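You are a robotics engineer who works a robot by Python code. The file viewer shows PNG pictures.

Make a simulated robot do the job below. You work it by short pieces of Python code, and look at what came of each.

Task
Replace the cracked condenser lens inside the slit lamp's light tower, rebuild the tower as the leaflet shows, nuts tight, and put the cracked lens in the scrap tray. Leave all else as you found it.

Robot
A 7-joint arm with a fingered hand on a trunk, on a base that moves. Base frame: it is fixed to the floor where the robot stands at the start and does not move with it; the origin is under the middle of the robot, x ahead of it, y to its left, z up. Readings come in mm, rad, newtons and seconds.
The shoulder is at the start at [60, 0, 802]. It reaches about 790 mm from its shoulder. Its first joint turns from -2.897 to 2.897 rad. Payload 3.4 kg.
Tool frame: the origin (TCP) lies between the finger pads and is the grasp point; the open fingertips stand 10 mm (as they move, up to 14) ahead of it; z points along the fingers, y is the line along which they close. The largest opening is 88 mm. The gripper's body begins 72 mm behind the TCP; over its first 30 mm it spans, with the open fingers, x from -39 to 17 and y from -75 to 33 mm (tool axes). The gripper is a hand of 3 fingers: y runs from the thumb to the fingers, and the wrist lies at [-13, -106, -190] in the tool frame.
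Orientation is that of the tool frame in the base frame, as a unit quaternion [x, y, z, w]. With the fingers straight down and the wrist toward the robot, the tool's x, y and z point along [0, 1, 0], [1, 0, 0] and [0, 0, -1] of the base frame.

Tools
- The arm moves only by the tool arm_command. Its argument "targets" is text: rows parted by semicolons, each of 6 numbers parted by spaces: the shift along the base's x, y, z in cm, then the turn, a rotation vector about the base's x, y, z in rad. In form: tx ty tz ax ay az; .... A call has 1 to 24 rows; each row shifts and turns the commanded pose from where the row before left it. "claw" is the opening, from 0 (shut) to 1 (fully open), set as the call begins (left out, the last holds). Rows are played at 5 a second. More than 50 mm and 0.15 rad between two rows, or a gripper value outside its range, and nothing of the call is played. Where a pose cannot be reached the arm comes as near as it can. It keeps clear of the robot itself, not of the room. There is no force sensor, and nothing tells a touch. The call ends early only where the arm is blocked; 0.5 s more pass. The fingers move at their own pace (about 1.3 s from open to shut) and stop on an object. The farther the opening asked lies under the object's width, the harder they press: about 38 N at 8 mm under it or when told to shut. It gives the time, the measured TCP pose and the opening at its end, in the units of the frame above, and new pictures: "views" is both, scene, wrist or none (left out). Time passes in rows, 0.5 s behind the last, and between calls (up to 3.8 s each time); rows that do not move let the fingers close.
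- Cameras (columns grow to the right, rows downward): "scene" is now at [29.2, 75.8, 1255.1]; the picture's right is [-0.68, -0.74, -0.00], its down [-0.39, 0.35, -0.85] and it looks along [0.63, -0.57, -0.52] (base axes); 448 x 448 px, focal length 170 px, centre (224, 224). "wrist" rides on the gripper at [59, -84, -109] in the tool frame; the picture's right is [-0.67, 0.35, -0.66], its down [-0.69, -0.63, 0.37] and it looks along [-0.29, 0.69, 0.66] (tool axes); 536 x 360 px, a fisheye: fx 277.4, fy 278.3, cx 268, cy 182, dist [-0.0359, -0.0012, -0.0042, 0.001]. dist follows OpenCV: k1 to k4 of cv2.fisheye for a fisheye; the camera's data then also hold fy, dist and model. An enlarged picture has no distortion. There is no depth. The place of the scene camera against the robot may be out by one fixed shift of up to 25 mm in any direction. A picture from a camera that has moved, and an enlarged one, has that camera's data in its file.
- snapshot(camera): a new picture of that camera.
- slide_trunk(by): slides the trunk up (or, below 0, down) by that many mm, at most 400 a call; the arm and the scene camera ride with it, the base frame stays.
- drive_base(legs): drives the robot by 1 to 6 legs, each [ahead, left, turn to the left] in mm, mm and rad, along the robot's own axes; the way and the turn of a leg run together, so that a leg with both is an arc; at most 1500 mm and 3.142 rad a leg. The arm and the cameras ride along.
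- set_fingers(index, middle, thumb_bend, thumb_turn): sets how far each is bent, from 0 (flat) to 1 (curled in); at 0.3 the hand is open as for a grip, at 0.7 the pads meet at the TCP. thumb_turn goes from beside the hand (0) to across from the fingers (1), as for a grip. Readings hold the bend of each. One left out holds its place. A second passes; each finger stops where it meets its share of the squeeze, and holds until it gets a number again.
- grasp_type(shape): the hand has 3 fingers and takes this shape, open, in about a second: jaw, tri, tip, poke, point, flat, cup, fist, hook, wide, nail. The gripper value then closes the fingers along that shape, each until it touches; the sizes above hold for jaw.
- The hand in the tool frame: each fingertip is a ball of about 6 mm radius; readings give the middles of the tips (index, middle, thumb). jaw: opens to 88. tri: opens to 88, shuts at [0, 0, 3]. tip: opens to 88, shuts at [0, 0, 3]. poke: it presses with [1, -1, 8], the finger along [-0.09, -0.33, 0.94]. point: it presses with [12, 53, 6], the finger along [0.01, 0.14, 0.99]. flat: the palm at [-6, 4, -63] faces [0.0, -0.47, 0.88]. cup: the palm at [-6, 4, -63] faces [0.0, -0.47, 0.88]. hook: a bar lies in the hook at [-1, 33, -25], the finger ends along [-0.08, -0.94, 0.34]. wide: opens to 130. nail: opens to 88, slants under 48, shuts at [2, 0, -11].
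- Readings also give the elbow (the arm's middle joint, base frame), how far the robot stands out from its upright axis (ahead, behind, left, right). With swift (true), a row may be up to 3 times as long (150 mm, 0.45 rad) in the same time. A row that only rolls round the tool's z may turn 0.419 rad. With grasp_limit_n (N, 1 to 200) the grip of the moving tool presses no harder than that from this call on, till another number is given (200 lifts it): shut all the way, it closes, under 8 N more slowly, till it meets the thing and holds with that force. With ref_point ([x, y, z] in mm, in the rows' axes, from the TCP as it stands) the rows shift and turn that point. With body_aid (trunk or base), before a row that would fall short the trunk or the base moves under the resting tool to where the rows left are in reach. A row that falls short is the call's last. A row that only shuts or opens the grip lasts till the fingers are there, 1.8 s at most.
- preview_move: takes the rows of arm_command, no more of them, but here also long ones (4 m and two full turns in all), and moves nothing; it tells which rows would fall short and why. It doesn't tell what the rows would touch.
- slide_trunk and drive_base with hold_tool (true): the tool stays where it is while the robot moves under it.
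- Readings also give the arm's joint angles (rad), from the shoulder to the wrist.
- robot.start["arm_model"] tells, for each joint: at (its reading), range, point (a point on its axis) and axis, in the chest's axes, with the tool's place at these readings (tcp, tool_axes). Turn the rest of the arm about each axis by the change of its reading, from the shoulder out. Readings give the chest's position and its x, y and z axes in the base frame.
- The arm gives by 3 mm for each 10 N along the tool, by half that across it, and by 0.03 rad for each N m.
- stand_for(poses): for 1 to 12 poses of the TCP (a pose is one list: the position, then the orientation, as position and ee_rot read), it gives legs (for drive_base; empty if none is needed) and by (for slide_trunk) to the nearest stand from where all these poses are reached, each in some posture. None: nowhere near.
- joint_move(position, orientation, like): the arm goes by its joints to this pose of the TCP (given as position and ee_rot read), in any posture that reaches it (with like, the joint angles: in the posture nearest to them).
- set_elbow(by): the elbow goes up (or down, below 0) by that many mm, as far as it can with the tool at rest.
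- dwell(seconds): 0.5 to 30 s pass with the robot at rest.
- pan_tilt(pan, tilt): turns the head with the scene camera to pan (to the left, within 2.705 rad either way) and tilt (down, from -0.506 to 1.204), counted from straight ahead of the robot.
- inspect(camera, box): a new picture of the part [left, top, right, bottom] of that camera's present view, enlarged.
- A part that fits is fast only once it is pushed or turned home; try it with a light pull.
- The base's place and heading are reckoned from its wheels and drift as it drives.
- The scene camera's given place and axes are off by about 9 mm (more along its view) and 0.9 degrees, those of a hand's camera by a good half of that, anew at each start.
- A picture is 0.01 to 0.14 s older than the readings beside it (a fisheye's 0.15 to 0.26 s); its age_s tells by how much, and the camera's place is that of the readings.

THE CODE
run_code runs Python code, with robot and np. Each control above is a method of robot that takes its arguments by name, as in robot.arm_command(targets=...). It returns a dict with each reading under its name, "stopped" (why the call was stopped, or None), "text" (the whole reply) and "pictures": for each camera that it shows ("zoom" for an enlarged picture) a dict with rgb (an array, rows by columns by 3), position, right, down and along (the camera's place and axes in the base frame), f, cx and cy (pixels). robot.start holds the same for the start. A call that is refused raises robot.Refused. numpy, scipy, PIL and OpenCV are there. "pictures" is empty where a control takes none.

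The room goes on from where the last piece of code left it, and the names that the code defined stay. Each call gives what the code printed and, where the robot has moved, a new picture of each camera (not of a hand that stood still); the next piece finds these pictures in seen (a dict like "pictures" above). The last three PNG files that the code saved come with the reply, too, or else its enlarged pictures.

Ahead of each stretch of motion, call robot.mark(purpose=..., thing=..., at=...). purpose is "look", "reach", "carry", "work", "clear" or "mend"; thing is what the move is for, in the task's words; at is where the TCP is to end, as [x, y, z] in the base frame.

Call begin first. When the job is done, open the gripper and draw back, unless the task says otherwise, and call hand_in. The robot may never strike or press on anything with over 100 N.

Request:
begin()

```text
The code runs in /workdir/runs/start0.
time_s: 0.0
position: [319.7, -254.9, 1093.9]
ee_rot: [0.707, 0.707, 0.0, 0.001]
gripper_width: 87.6
shape: jaw
bend: [0.3, 0.3, 0.3, 0.97]
fingertips: [[4.7, 48.8, 1.7], [-10.0, 50.4, 3.2], [0.2, -50.6, 0.4]]
joint angles: [0.874, 0.34, -0.4, 0.443, 0.817, 1.972, -0.745]
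elbow: [126.7, -95.7, 1039.4]
trunk travel left (down, up): [-275.0, 315.0]
robot x, y, heading: [-0.2, -1.6, 0.0]
stands out: [384.0, 245.0, 237.0, 317.0]
chest position: [-0.9, 0.3, 801.4]
chest axes: [[1.0, 0.0, 0.0006], [0.0, 1.0, -0.0001], [-0.0006, 0.0001, 1.0]]
head pan, tilt: [-0.742, 0.553]
at 0 s; pictures: scene, wrist
```

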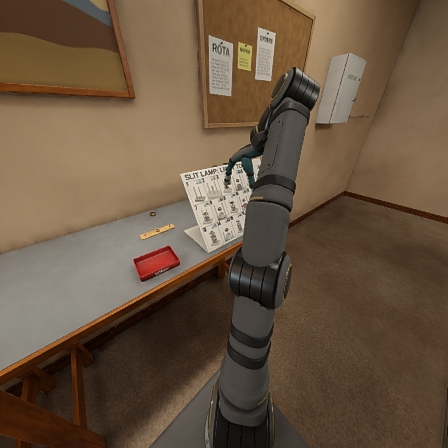

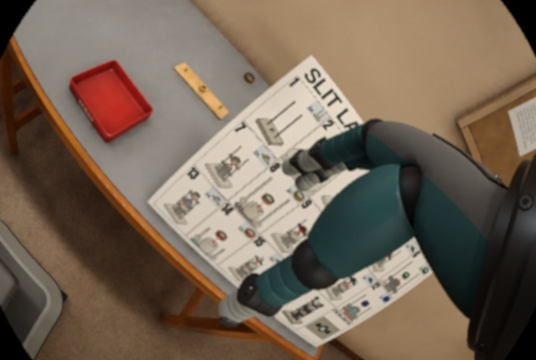

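```python
print(robot.start.keys())
print(robot.start['arm_model'])
for k,v in robot.start['pictures'].items():
    print(k,{a:b for a,b in v.items() if a!='rgb'})
r=robot.inspect(camera='scene',box=[120,140,280,300])
r=robot.inspect(camera='wrist',box=[130,40,430,350])
print(r['text'])
```

```text
dict_keys(['stopped', 'text', 'time_s', 'position', 'ee_rot', 'gripper_width', 'shape', 'bend', 'fingertips', 'joint angles', 'elbow', 'trunk travel left (down, up)', 'robot x, y, heading', 'stands out', 'chest position', 'chest axes', 'head pan, tilt', 'pictures', 'arm_model'])
{'at': [0.87458, 0.34104, -0.39916, 0.44296, 0.81612, 1.97257, -0.7456], 'range': [[-2.86234, 2.86234], [-1.46608, 2.05949], [-2.56563, 2.56563], [0.03491, 2.56563], [-2.86234, 2.86234], [-2.00713, 2.00713], [-3.00197, 3.00197]], 'point': [[60.4, 0.0, -153.2], [60.5, 0.0, 0.3], [77.3, -20.1, 73.9], [125.3, -98.2, 235.1], [150.8, -135.8, 329.9], [215.2, -267.6, 481.8], [257.3, -267.7, 425.9]], 'axis': [[-0.0006, 0.0001, -1.0], [0.7673, 0.6413, -0.0004], [0.2151, -0.2567, 0.9422], [0.9418, 0.3098, -0.1305], [0.3051, -0.6244, 0.7191], [0.5423, 0.7346, 0.4078], [0.6012, -0.0002, -0.7991]], 'slides': [False, False, False, False, False, False, False], 'tcp': [321.0, -255.0, 291.9], 'tool_axes': [[0.0002, 1.0, -0.0001], [1.0, -0.0002, -0.0008], [-0.0008, -0.0001, -1.0]]}
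scene {'position': array([  29.2,   75.8, 1255.1]), 'right': array([-6.751e-01, -7.377e-01, -4.000e-04]), 'down': array([-0.3868,  0.3544, -0.8514]), 'along': array([ 0.6282, -0.5747, -0.5245]), 'f': 169.5, 'cx': 224.0, 'cy': 224.0, 'age_s': 0.037}
wrist {'position': array([ 236.4, -195.5, 1202.5]), 'right': array([ 0.349 , -0.6706,  0.6546]), 'down': array([-0.6298, -0.685 , -0.366 ]), 'along': array([ 0.6939, -0.2845, -0.6614]), 'f': 277.4, 'cx': 268.0, 'cy': 182.0, 'fy': 278.3, 'dist': array([-0.0359, -0.0012, -0.0042,  0.001 ]), 'model': 'fisheye', 'age_s': 0.222}
1.28 times; it has an f, cx and cy of its own
at 0 s; pictures: 002_zoom.png, 003_zoom.png
```

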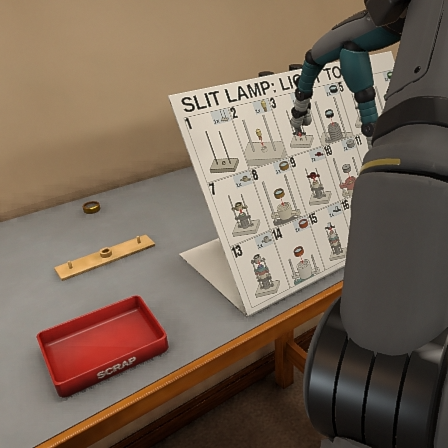

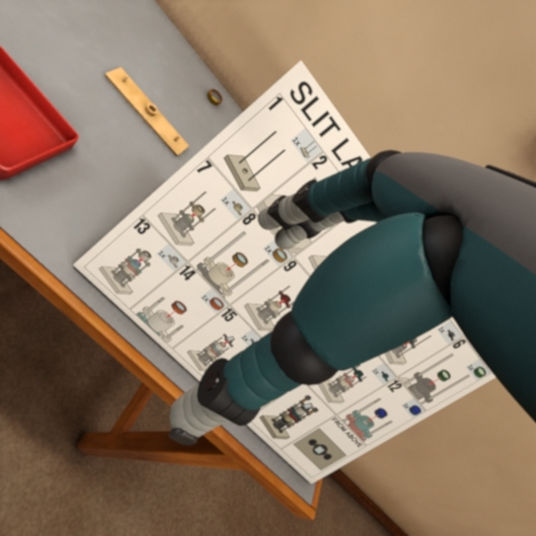

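```python
from PIL import Image
import cv2
def save(p,name,scale=1):
    im=Image.fromarray(p['rgb'] if isinstance(p,dict) else p)
    if scale!=1: im=im.resize((int(im.width*scale),int(im.height*scale)),Image.LANCZOS)
    im.save(name)
r=robot.inspect(camera='scene',box=[180,140,255,215]); save(r['pictures']['zoom'],'a.png',2)
r=robot.inspect(camera='scene',box=[180,185,255,260]); save(r['pictures']['zoom'],'b.png',2)
r=robot.inspect(camera='scene',box=[120,195,195,270]); save(r['pictures']['zoom'],'c.png',2)
```

```text
at 0 s; pictures: a.png, b.png, c.png
```

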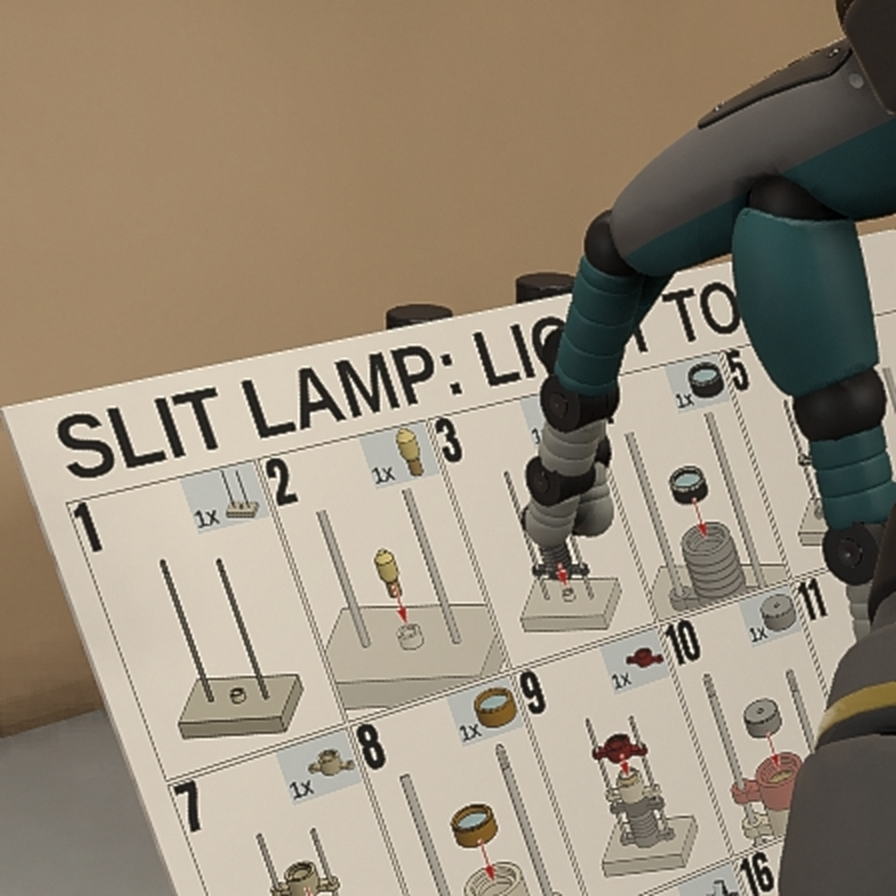

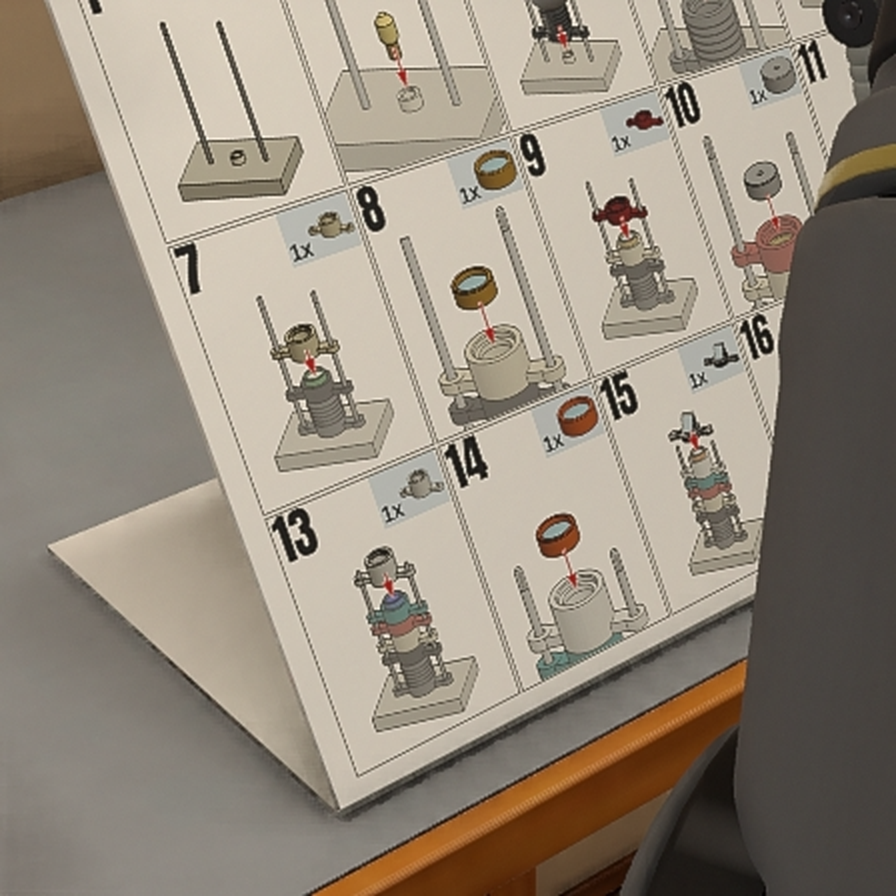

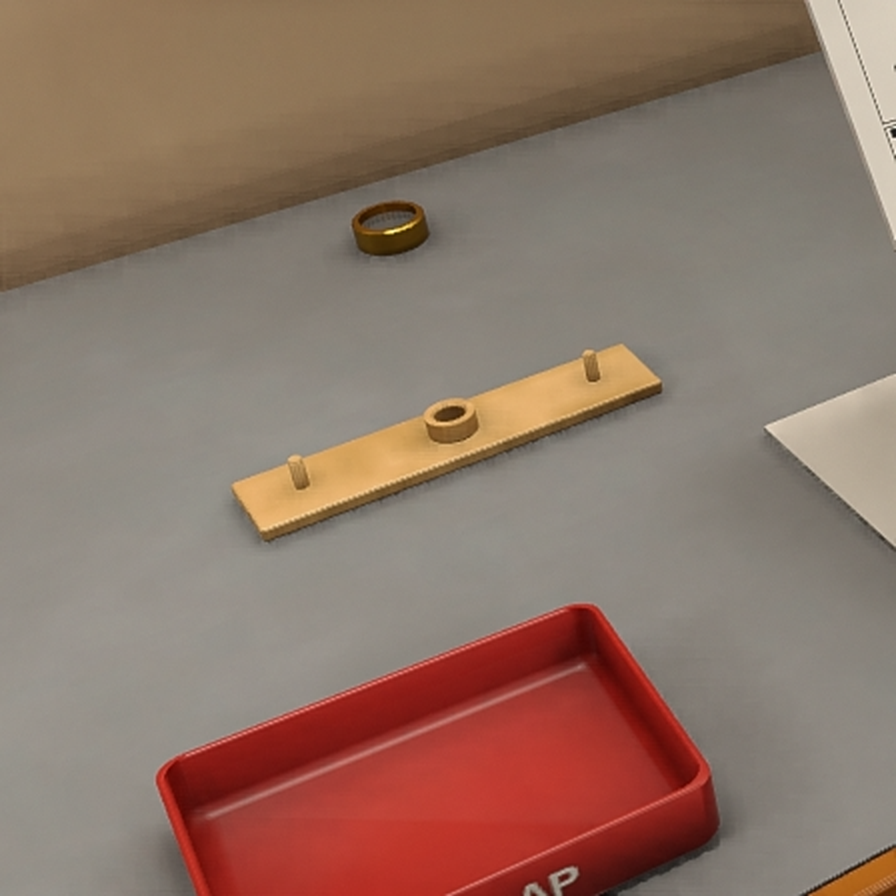

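```python
r=robot.inspect(camera='wrist',box=[270,230,430,350]); save(r['pictures']['zoom'],'a.png',2)
r=robot.inspect(camera='wrist',box=[140,160,300,320]); save(r['pictures']['zoom'],'b.png',2)
r=robot.inspect(camera='wrist',box=[200,50,360,210]); save(r['pictures']['zoom'],'c.png',2)
```

```text
at 0 s; pictures: a.png, b.png, c.png
```

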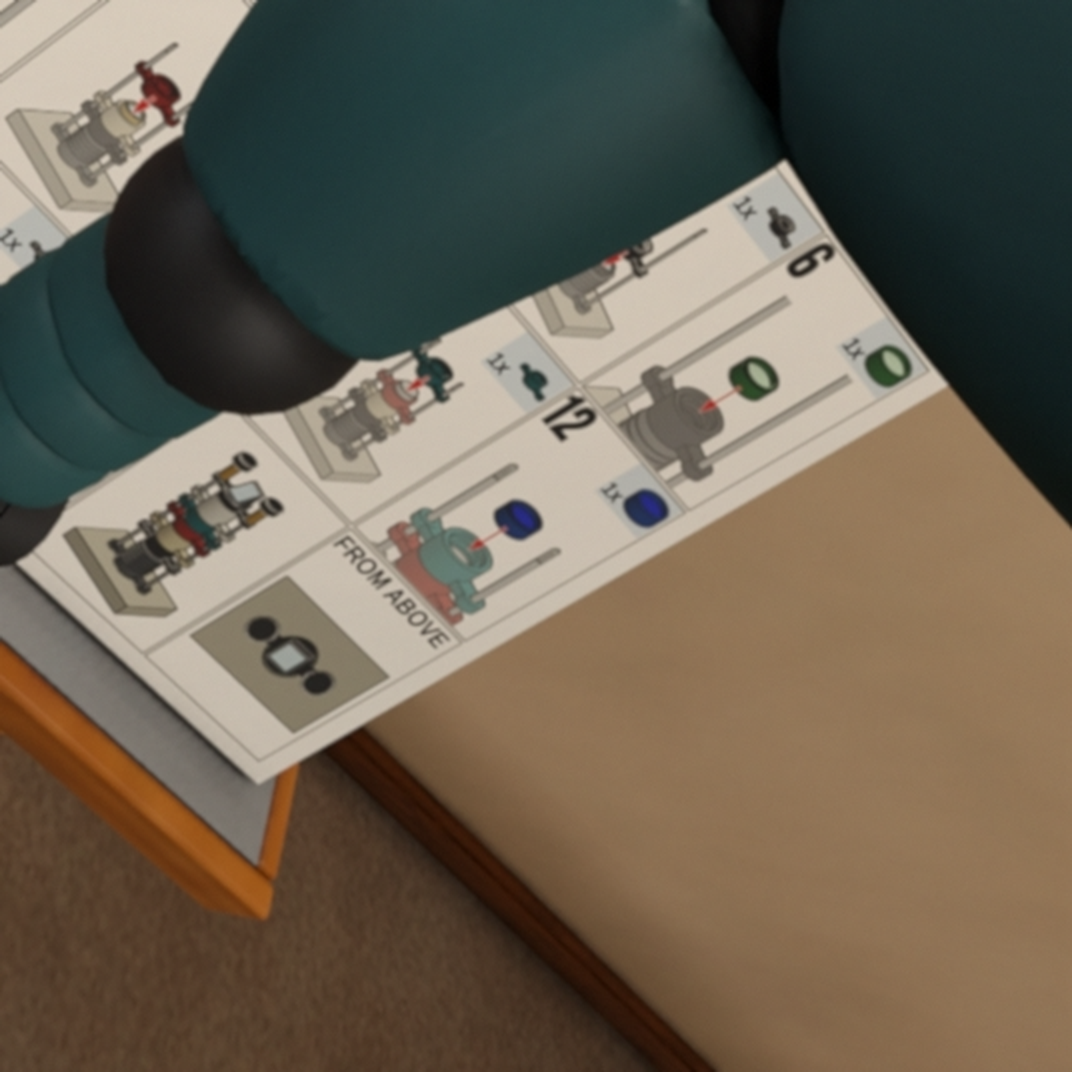

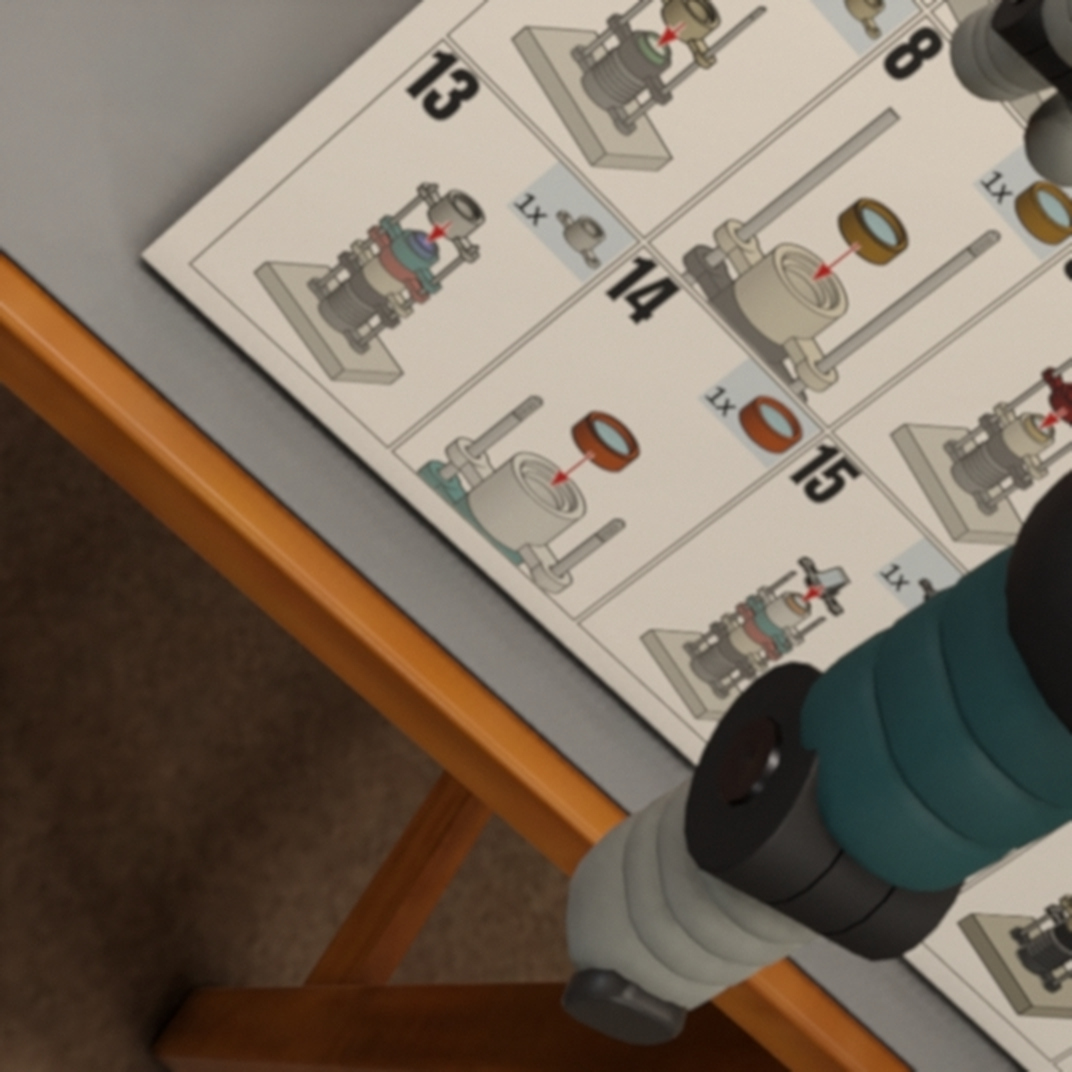

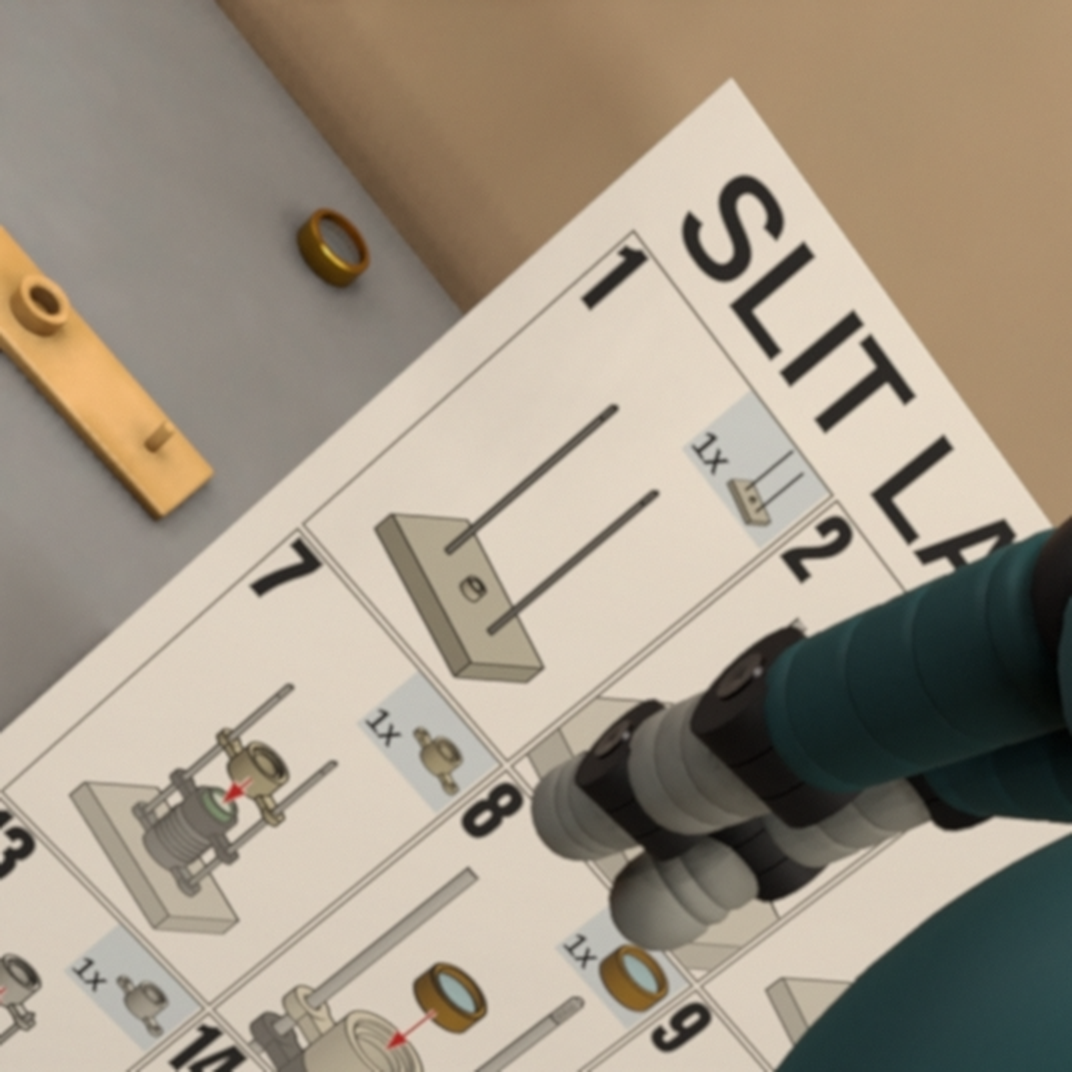

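```python
from scipy.spatial.transform import Rotation as Rot
def ray(p,u,v):
    if p.get('model')=='fisheye':
        K=np.array([[p['f'],0,p['cx']],[0,p['fy'],p['cy']],[0,0,1.]])
        x,y=cv2.fisheye.undistortPoints(np.array([[[u,v]]],float),K,np.array(p['dist'],float).reshape(4,1))[0,0]
    else:
        x=(u-p['cx'])/p['f']; y=(v-p['cy'])/p.get('fy',p['f'])
    d=np.array(p['along'])+x*np.array(p['right'])+y*np.array(p['down'])
    return np.array(p['position'],float),d/np.linalg.norm(d)
def proj(p,P):
    P=np.atleast_2d(np.array(P,float))-p['position']
    c=np.stack([P@p['right'],P@p['down'],P@p['along']],1)
    if p.get('model')=='fisheye':
        r=np.hypot(c[:,0],c[:,1]); th=np.arctan2(r,c[:,2]); k=p['dist']
        td=th*(1+k[0]*th**2+k[1]*th**4+k[2]*th**6+k[3]*th**8)
        return np.stack([p['cx']+p['f']*td*c[:,0]/r,p['cy']+p['fy']*td*c[:,1]/r],1)
    return np.stack([p['cx']+p['f']*c[:,0]/c[:,2],p['cy']+p.get('fy',p['f'])*c[:,1]/c[:,2]],1)
def tri(*rays):
    A=np.zeros((3,3));b=np.zeros(3)
    for o,d in rays:
        M=np.eye(3)-np.outer(d,d);A+=M;b+=M@o
    X=np.linalg.solve(A,b)
    return X.round(1),[round(float(np.linalg.norm(np.cross(X-o,d))),1) for o,d in rays]
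def onz(p,u,v,z):
    o,d=ray(p,u,v); return (o+d*(z-o[2])/d[2]).round(1)
S0=robot.start['pictures']['scene'];W0=robot.start['pictures']['wrist']
def sz(box,u,v,n=896): return box[0]+u*(box[2]-box[0])/n, box[1]+v*(box[3]-box[1])/n
C=[120,195,195,270];B=[180,185,255,260];A=[180,140,255,215]
print('lens',tri(ray(S0,*sz(C,390,226)),ray(W0,249,77.5)))
print('cup',tri(ray(S0,*sz(C,450,412)),ray(W0,203,88)))
print('leaf BL',tri(ray(S0,*sz(B,340,808)),ray(W0,148,203)))
print('leaf TL',tri(ray(S0,*sz(A,2,408)),ray(W0,311,55)))
print('tray',tri(ray(S0,*sz(C,590,606)),ray(W0,152,110)))
for z in (750,760,770):
    print(z,'edge',onz(S0,0,370,z),onz(S0,230,255,z),'back',onz(S0,0,254,z),onz(S0,180,200,z),'leafBR',onz(W0,318,347,z), 'leaf foot',onz(S0,*sz(B,48,548),z))
```

```text
lens (array([ 831.3, -170.9,  843.4]), [5.1, 5.1])
cup (array([ 670. , -126.6,  847.8]), [4.8, 4.8])
leaf BL (array([ 414.6, -203.7,  838.9]), [3.4, 3.4])
leaf TL (array([ 569.4, -212.6, 1090.9]), [2.6, 2.6])
tray (array([ 523.8, -106.6,  859.1]), [2.0, 2.0])
750 edge [506.1 359.2 750. ] [ 425.4 -322.2  750. ] back [1116.2  422.4  750. ] [1102.6 -466.2  750. ] leafBR [ 428.1 -721.   750. ] leaf foot [ 726.7 -273.3  750. ]
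760 edge [496.7 353.6 760. ] [ 417.5 -314.3  760. ] back [1094.7  415.5  760. ] [1081.3 -455.5  760. ] leafBR [ 423.9 -709.4  760. ] leaf foot [ 712.8 -266.4  760. ]
770 edge [487.2 348.  770. ] [ 409.7 -306.4  770. ] back [1073.2  408.7  770. ] [1060.1 -444.8  770. ] leafBR [ 419.6 -697.8  770. ] leaf foot [ 699.  -259.5  770. ]
at 0 s; pictures: none, as the robot has not moved
```

```python
for z in (830,835,840):
    print(z,'edge',onz(S0,0,370,z),onz(S0,230,255,z),'back',onz(S0,0,254,z),onz(S0,180,200,z),'leafBR',onz(W0,318,347,z), 'leaf foot',onz(S0,*sz(B,48,548),z))
for k in [(420,312),(548,280)]:
    print([onz(S0,*sz(A,*k),z) for z in (1040,1060,1080,1100)])
robot.mark(purpose='look',thing='table and slit lamp',at=[320,-255,1094])
r=robot.pan_tilt(pan=0.5,tilt=0.6)
S1=r['pictures']['scene']; save(S1,'a.png',2)
```

```text
830 edge [430.6 314.3 830. ] [ 362.6 -259.2  830. ] back [944.  367.5 830. ] [ 932.6 -380.4  830. ] leafBR [ 394.2 -628.1  830. ] leaf foot [ 616.2 -218.   830. ]
835 edge [425.9 311.5 835. ] [ 358.7 -255.2  835. ] back [933.3 364.1 835. ] [ 922. -375.  835.] leafBR [ 392.1 -622.3  835. ] leaf foot [ 609.3 -214.6  835. ]
840 edge [421.1 308.7 840. ] [ 354.8 -251.3  840. ] back [922.5 360.6 840. ] [ 911.3 -369.7  840. ] leafBR [ 390.  -616.5  840. ] leaf foot [ 602.4 -211.1  840. ]
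[array([ 761.3, -529.1, 1040. ]), array([ 693.2, -472.8, 1060. ]), array([ 625.2, -416.6, 1080. ]), array([ 557.1, -360.3, 1100. ])]
[array([ 770.2, -616.9, 1040. ]), array([ 701.3, -552.5, 1060. ]), array([ 632.4, -488.1, 1080. ]), array([ 563.5, -423.7, 1100. ])]
at 2 s; pictures: scene, wrist, a.png
```

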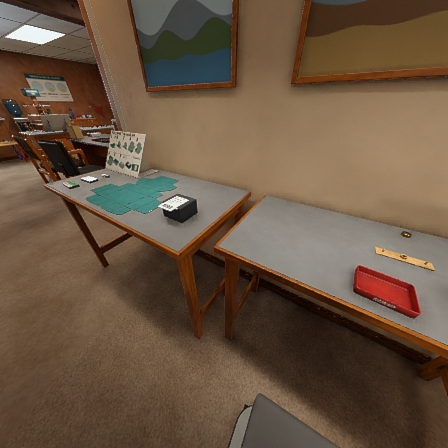

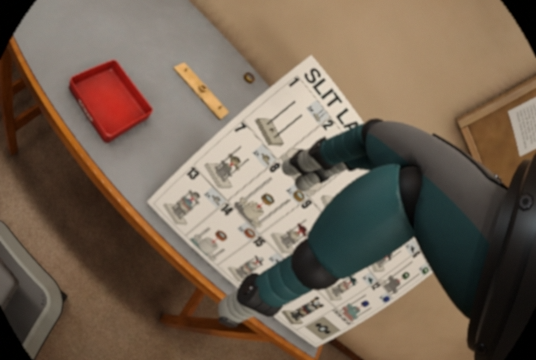

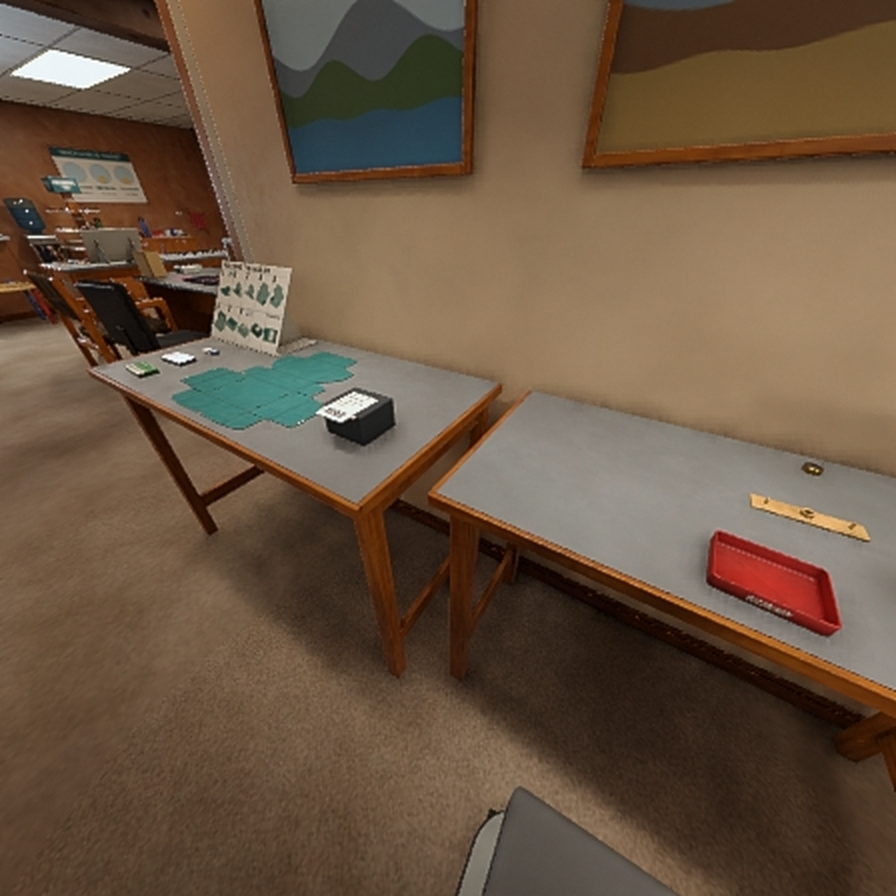

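```python
robot.mark(purpose='look',thing='light tower behind the leaflet',at=[320,-255,1394])
r=robot.slide_trunk(by=300)
print(r['text'])
r=robot.pan_tilt(pan=-0.55,tilt=0.75)
S2=r['pictures']['scene']; save(S2,'a.png',2)
```

```text
time_s: 5.9
position: [319.8, -254.5, 1393.6]
ee_rot: [0.707, 0.707, 0.001, 0.001]
gripper_width: 87.7
shape: jaw
bend: [0.3, 0.3, 0.3, 0.97]
fingertips: [[4.7, 48.8, 1.7], [-10.0, 50.4, 3.2], [0.2, -50.6, 0.4]]
joint angles: [0.874, 0.34, -0.398, 0.445, 0.815, 1.97, -0.747]
elbow: [126.8, -101.7, 1336.4]
trunk travel left (down, up): [-575.0, 15.0]
robot x, y, heading: [-0.2, -1.6, 0.0]
stands out: [384.0, 245.0, 270.0, 318.0]
chest position: [-0.8, -0.4, 1101.2]
chest axes: [[1.0, 0.0, 0.0006], [0.0, 1.0, -0.0001], [-0.0006, 0.0001, 1.0]]
head pan, tilt: [0.497, 0.6]
at 8 s; pictures: scene, wrist, a.png
```

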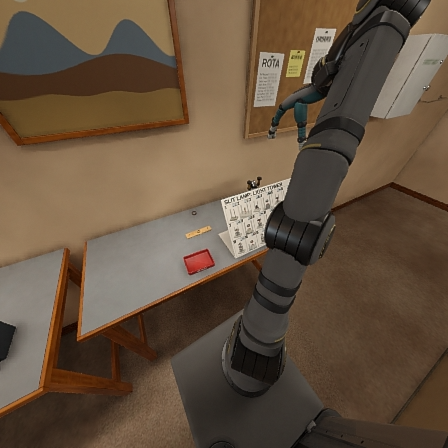

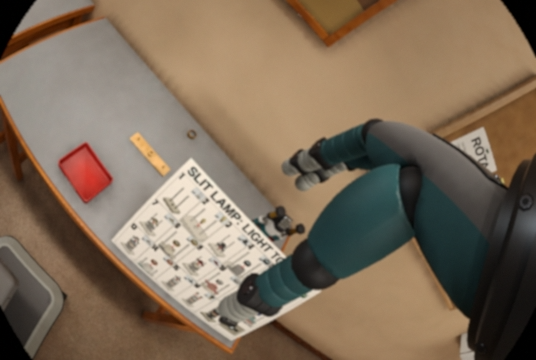

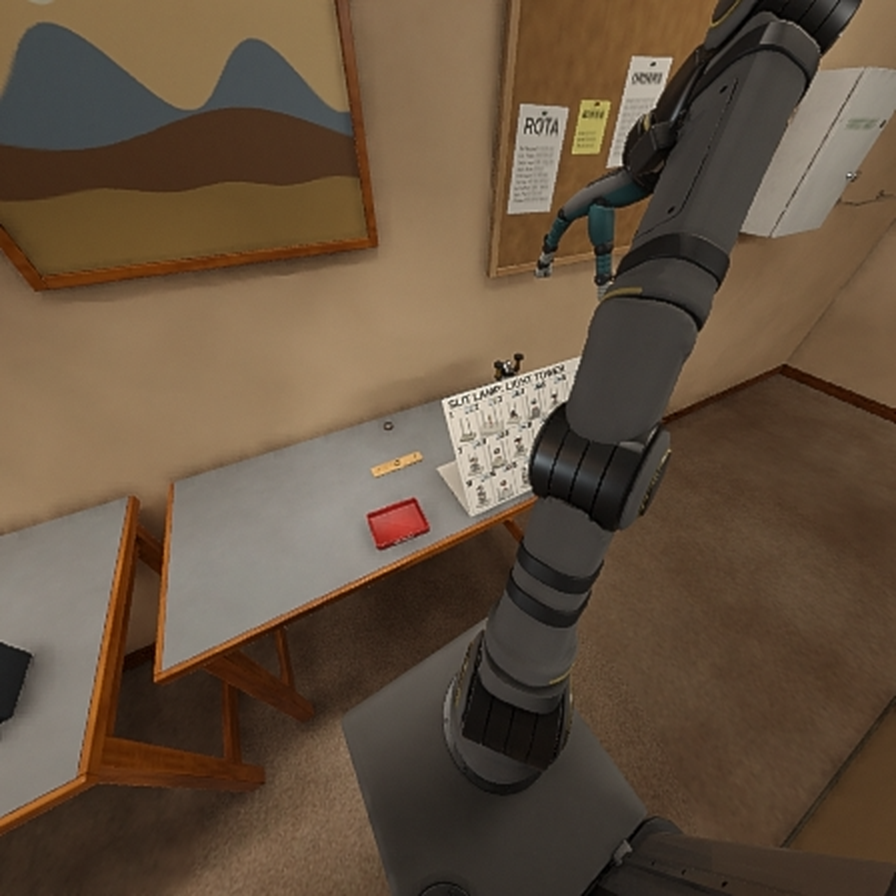

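```python
W2=seen['wrist']
r=robot.inspect(camera='scene',box=[230,160,280,210]); Za=r['pictures']['zoom']; save(Za,'a.png',2)
r=robot.inspect(camera='wrist',box=[240,190,320,270]); Zb=r['pictures']['zoom']; save(Zb,'b.png',2)
r=robot.inspect(camera='wrist',box=[105,150,305,350]); Zc=r['pictures']['zoom']; save(Zc,'c.png',2)
print({a:b for a,b in Za.items() if a!='rgb'},Za['rgb'].shape)
print({a:b for a,b in Zb.items() if a!='rgb'},Zb['rgb'].shape)
```

```text
{'position': array([  33.4,  100.4, 1532.2]), 'right': array([-5.212e-01, -8.534e-01, -3.000e-04]), 'down': array([-0.5813,  0.3552, -0.7321]), 'along': array([ 0.6249, -0.3814, -0.6812]), 'f': 1518.8, 'cx': -53.8, 'cy': 573.4, 'age_s': 0.04} (448, 448, 3)
{'position': array([ 236.2, -195.2, 1502.3]), 'right': array([ 0.3472, -0.6686,  0.6577]), 'down': array([-0.6285, -0.6863, -0.366 ]), 'along': array([ 0.6961, -0.2862, -0.6585]), 'f': 1762.4, 'cx': 186.6, 'cy': -50.9, 'age_s': 0.225} (536, 536, 3)
at 8 s; pictures: a.png, b.png, c.png
```

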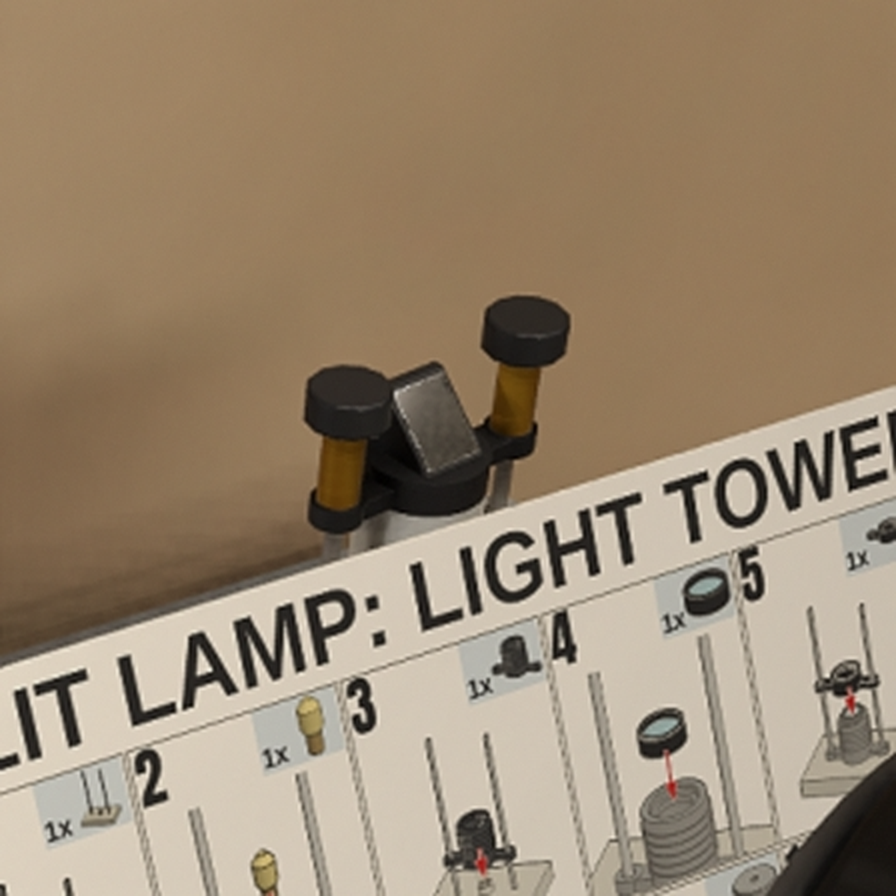

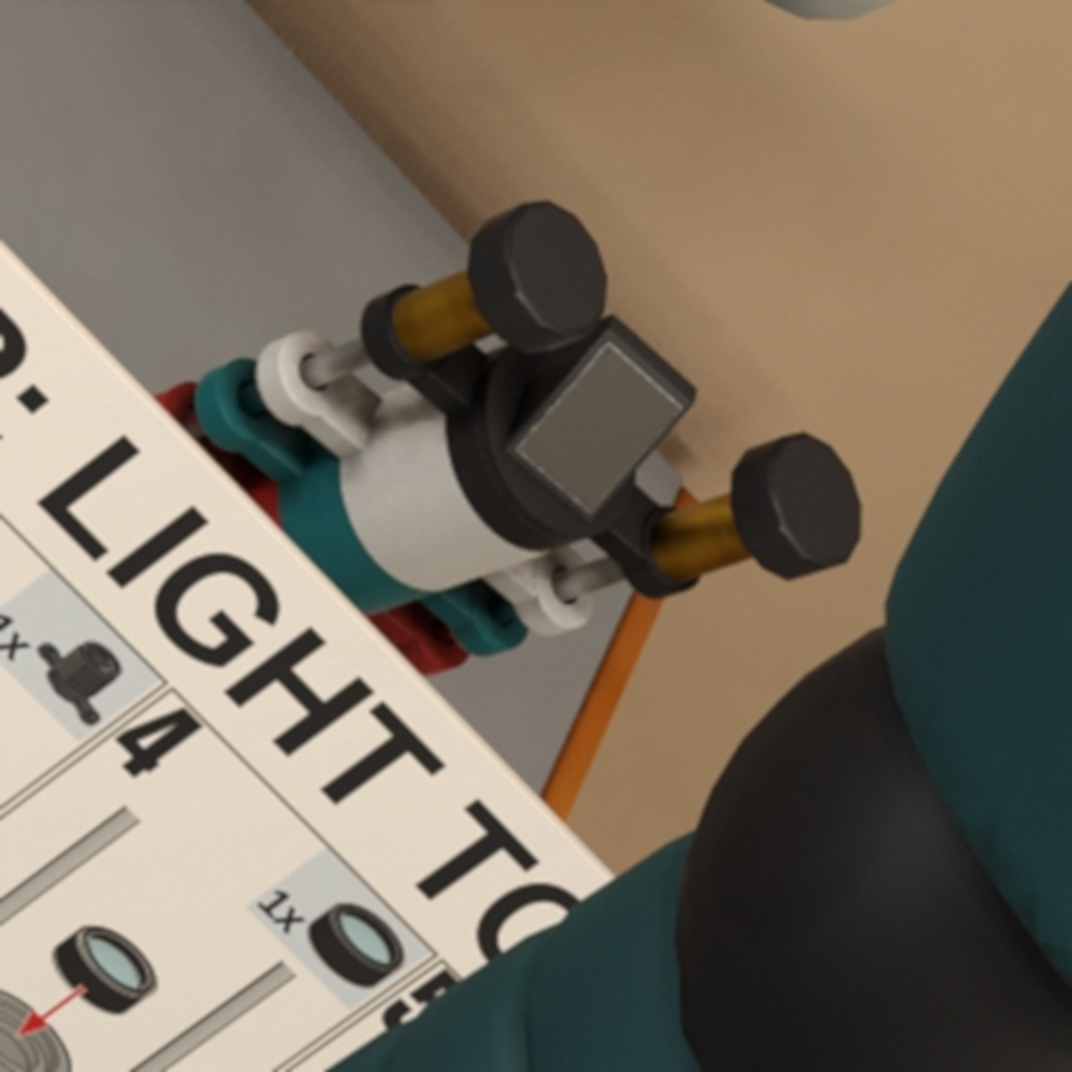

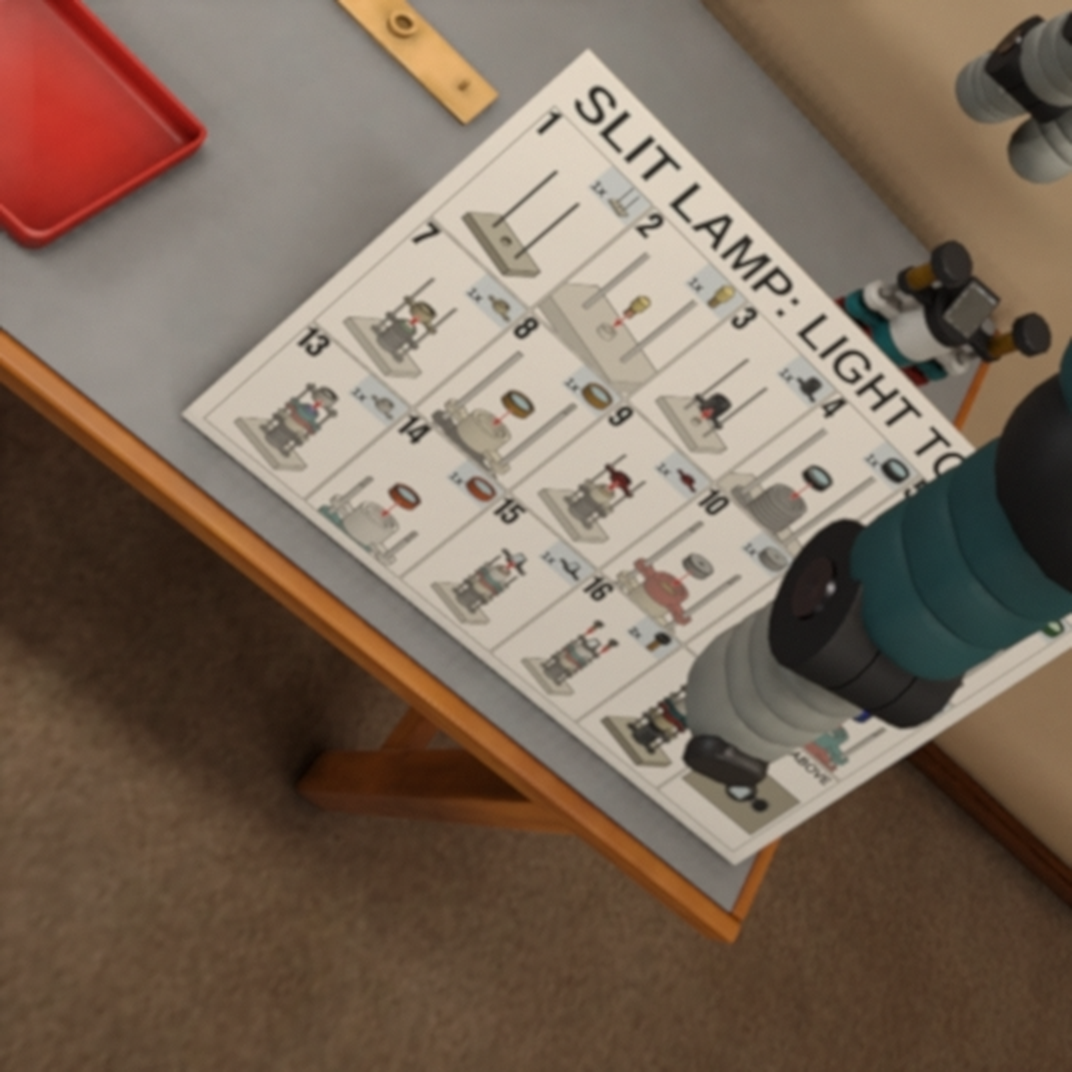

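```python
n1=tri(ray(Za,348/2,386/2),ray(Zb,553/2,270/2),ray(S0,*sz(A,420,312)))
n2=tri(ray(Za,527/2,314/2),ray(Zb,812/2,502/2),ray(S0,*sz(A,548,280)))
print(n1,n2,np.linalg.norm(n1[0]-n2[0]))
print(tri(ray(Za,348/2,386/2),ray(Zb,553/2,270/2)),tri(ray(Za,527/2,314/2),ray(Zb,812/2,502/2)))
print('leafTL',tri(ray(Zc,588/2,50/2),ray(W0,311,55)))
print('leafBL',tri(ray(Zc,182/2,413/2),ray(W0,148,203)))
print('leafBR',tri(ray(Zc,736/2,864/2),ray(W0,318,347)))
print('lens',tri(ray(W2,192,134),ray(W0,249,77.5)))
print('cup',tri(ray(Zc,402/2,20/2),ray(W0,203,88)))
print('table corner',onz(Zc,735/2,940/2,835),onz(Zb,690/2,490/2,835), onz(S2,78,339,835),onz(S2,85,240,835))
print('leaf top',onz(Zc,588/2,50/2,1090),onz(Zc,975/2,450/2,1090))
```

```text
(array([ 666.6, -451.7, 1069.1]), [6.4, 5.9, 1.5]) (array([ 670.9, -525.1, 1070.4]), [6.8, 6.0, 1.8]) 73.5373374552003
(array([ 656. , -444.3, 1078.9]), [5.7, 5.7]) (array([ 655.3, -512. , 1084.5]), [5.7, 5.7])
leafTL (array([ 567.4, -212.9, 1088.8]), [0.1, 0.1])
leafBL (array([ 415.1, -204.6,  831.5]), [1.1, 1.1])
leafBR (array([ 390.5, -618.6,  838.3]), [0.2, 0.2])
lens (array([ 852.9, -171.2,  824.4]), [0.0, 0.0])
cup (array([ 684.3, -124.6,  830. ]), [0.9, 0.9])
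table corner [ 358.5 -640.6  835. ] [ 864.1 -661.2  835. ] [435.7 452.5 835. ] [960.5 427.6 835. ]
leaf top [ 566.4 -213.  1090. ] [ 550.4 -496.3 1090. ]
at 8 s; pictures: none, as the robot has not moved
```

```python
o,d=ray(S1,261,394); o=o+np.array([0,0,300])
print(S1['position'],S2['position'])
print('plate corner',tri((o,d),ray(S2,172,360)))
for z in (740,770,800,830): print(z,onz(S2,172,360,z),onz(S1,261,394,z-300),onz(S2,322,405,z),onz(S2,243,310,z))
print('base',[onz(W0,65,297,z) for z in (150,200,250,300)],[onz(W2,54,290,z) for z in (150,200,250,300)])
print(tri(ray(W0,65,297),ray(W2,54,290)))
print('leg foot',onz(Zc,300/2,790/2,0),onz(S2,155,357,0),onz(S1,229,338,0))
AM=robot.start['arm_model']
q0=np.array(AM['at']);PT=np.array(AM['point']);AX=np.array(AM['axis']);RNG=np.array(AM['range'])
AX=AX/np.linalg.norm(AX,axis=1)[:,None]
T0=np.array(AM['tcp']);R0=np.array(AM['tool_axes']).T
def fk(q):
    R=np.eye(3);t=np.zeros(3);pts=[];axs=[]
    for i in range(7):
        pts.append(R@PT[i]+t);axs.append(R@AX[i])
        Ri=Rot.from_rotvec(AX[i]*(q[i]-q0[i])).as_matrix()
        t=R@(PT[i]-Ri@PT[i])+t;R=R@Ri
    return R@T0+t,R@R0,np.array(pts),np.array(axs)
print(fk(np.zeros(7))[2].round(1),fk(np.zeros(7))[3].round(2),fk(np.zeros(7))[0])
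```

```text
[  44.3  215.2 1249.4] [  33.4  100.4 1532.2]
plate corner (array([197.2, 183.4, 894.4]), [3.6, 3.6])
740 [232.2 203.7 740. ] [237.8 175.6 440. ] [-127.5 -167.9  740. ] [ 237.7 -123.   740. ]
770 [224.7 199.8 770. ] [230.7 177.1 470. ] [-121.4 -157.7  770. ] [ 230.  -114.5  770. ]
800 [217.2 195.9 800. ] [223.5 178.6 500. ] [-115.3 -147.6  800. ] [ 222.3 -106.1  800. ]
830 [209.6 192.  830. ] [216.3 180.  530. ] [-109.2 -137.4  830. ] [214.5 -97.6 830. ]
base [array([ 218.1, -191.6,  150. ]), array([ 219. , -191.7,  200. ]), array([ 219.8, -191.9,  250. ]), array([ 220.7, -192.1,  300. ])] [array([ 204.5, -134.5,  150. ]), array([ 205.7, -136.8,  200. ]), array([ 206.8, -139. ,  250. ]), array([ 208. , -141.3,  300. ])]
(array([ 240. , -197.2, 1555.1]), [2.6, 2.6])
leg foot [ 401.3 -588.5    0. ] [498.3 399.    0. ] [497.9 423.8  -0. ]
[[ 6.040e+01  0.000e+00 -1.532e+02]
 [ 6.050e+01  0.000e+00  3.000e-01]
 [ 6.060e+01 -0.000e+00  7.840e+01]
 [ 9.490e+01 -1.000e-01  2.607e+02]
 [ 6.080e+01 -1.000e-01  3.601e+02]
 [ 6.090e+01 -1.000e-01  5.713e+02]
 [ 6.080e+01 -1.000e-01  6.413e+02]] [[-0.  0. -1.]
 [ 0.  1.  0.]
 [ 0. -0.  1.]
 [ 0.  1.  0.]
 [ 0. -0.  1.]
 [ 0.  1.  0.]
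 [ 0. -0.  1.]] [ 90.60225817  12.58043437 786.61670656]
at 8 s; pictures: none, as the robot has not moved
```

```python
r=robot.inspect(camera='scene',box=[255,10,395,150]); Zh=r['pictures']['zoom']; save(Zh,'a.png',2)
r=robot.inspect(camera='scene',box=[262,72,337,147]); Zh2=r['pictures']['zoom']; save(Zh2,'b.png',2)
r=robot.inspect(camera='wrist',box=[0,210,150,360]); Zp=r['pictures']['zoom']; save(Zp,'c.png',2)
print(proj(Zh,[[320,-255,1394],[320-106,-255-13,1584],W2['position']])*2)
```

```text
[[210.17399177 860.98539499]
 [897.19315575   7.81450221]
 [413.5324315  530.46894485]]
at 8 s; pictures: a.png, b.png, c.png
```

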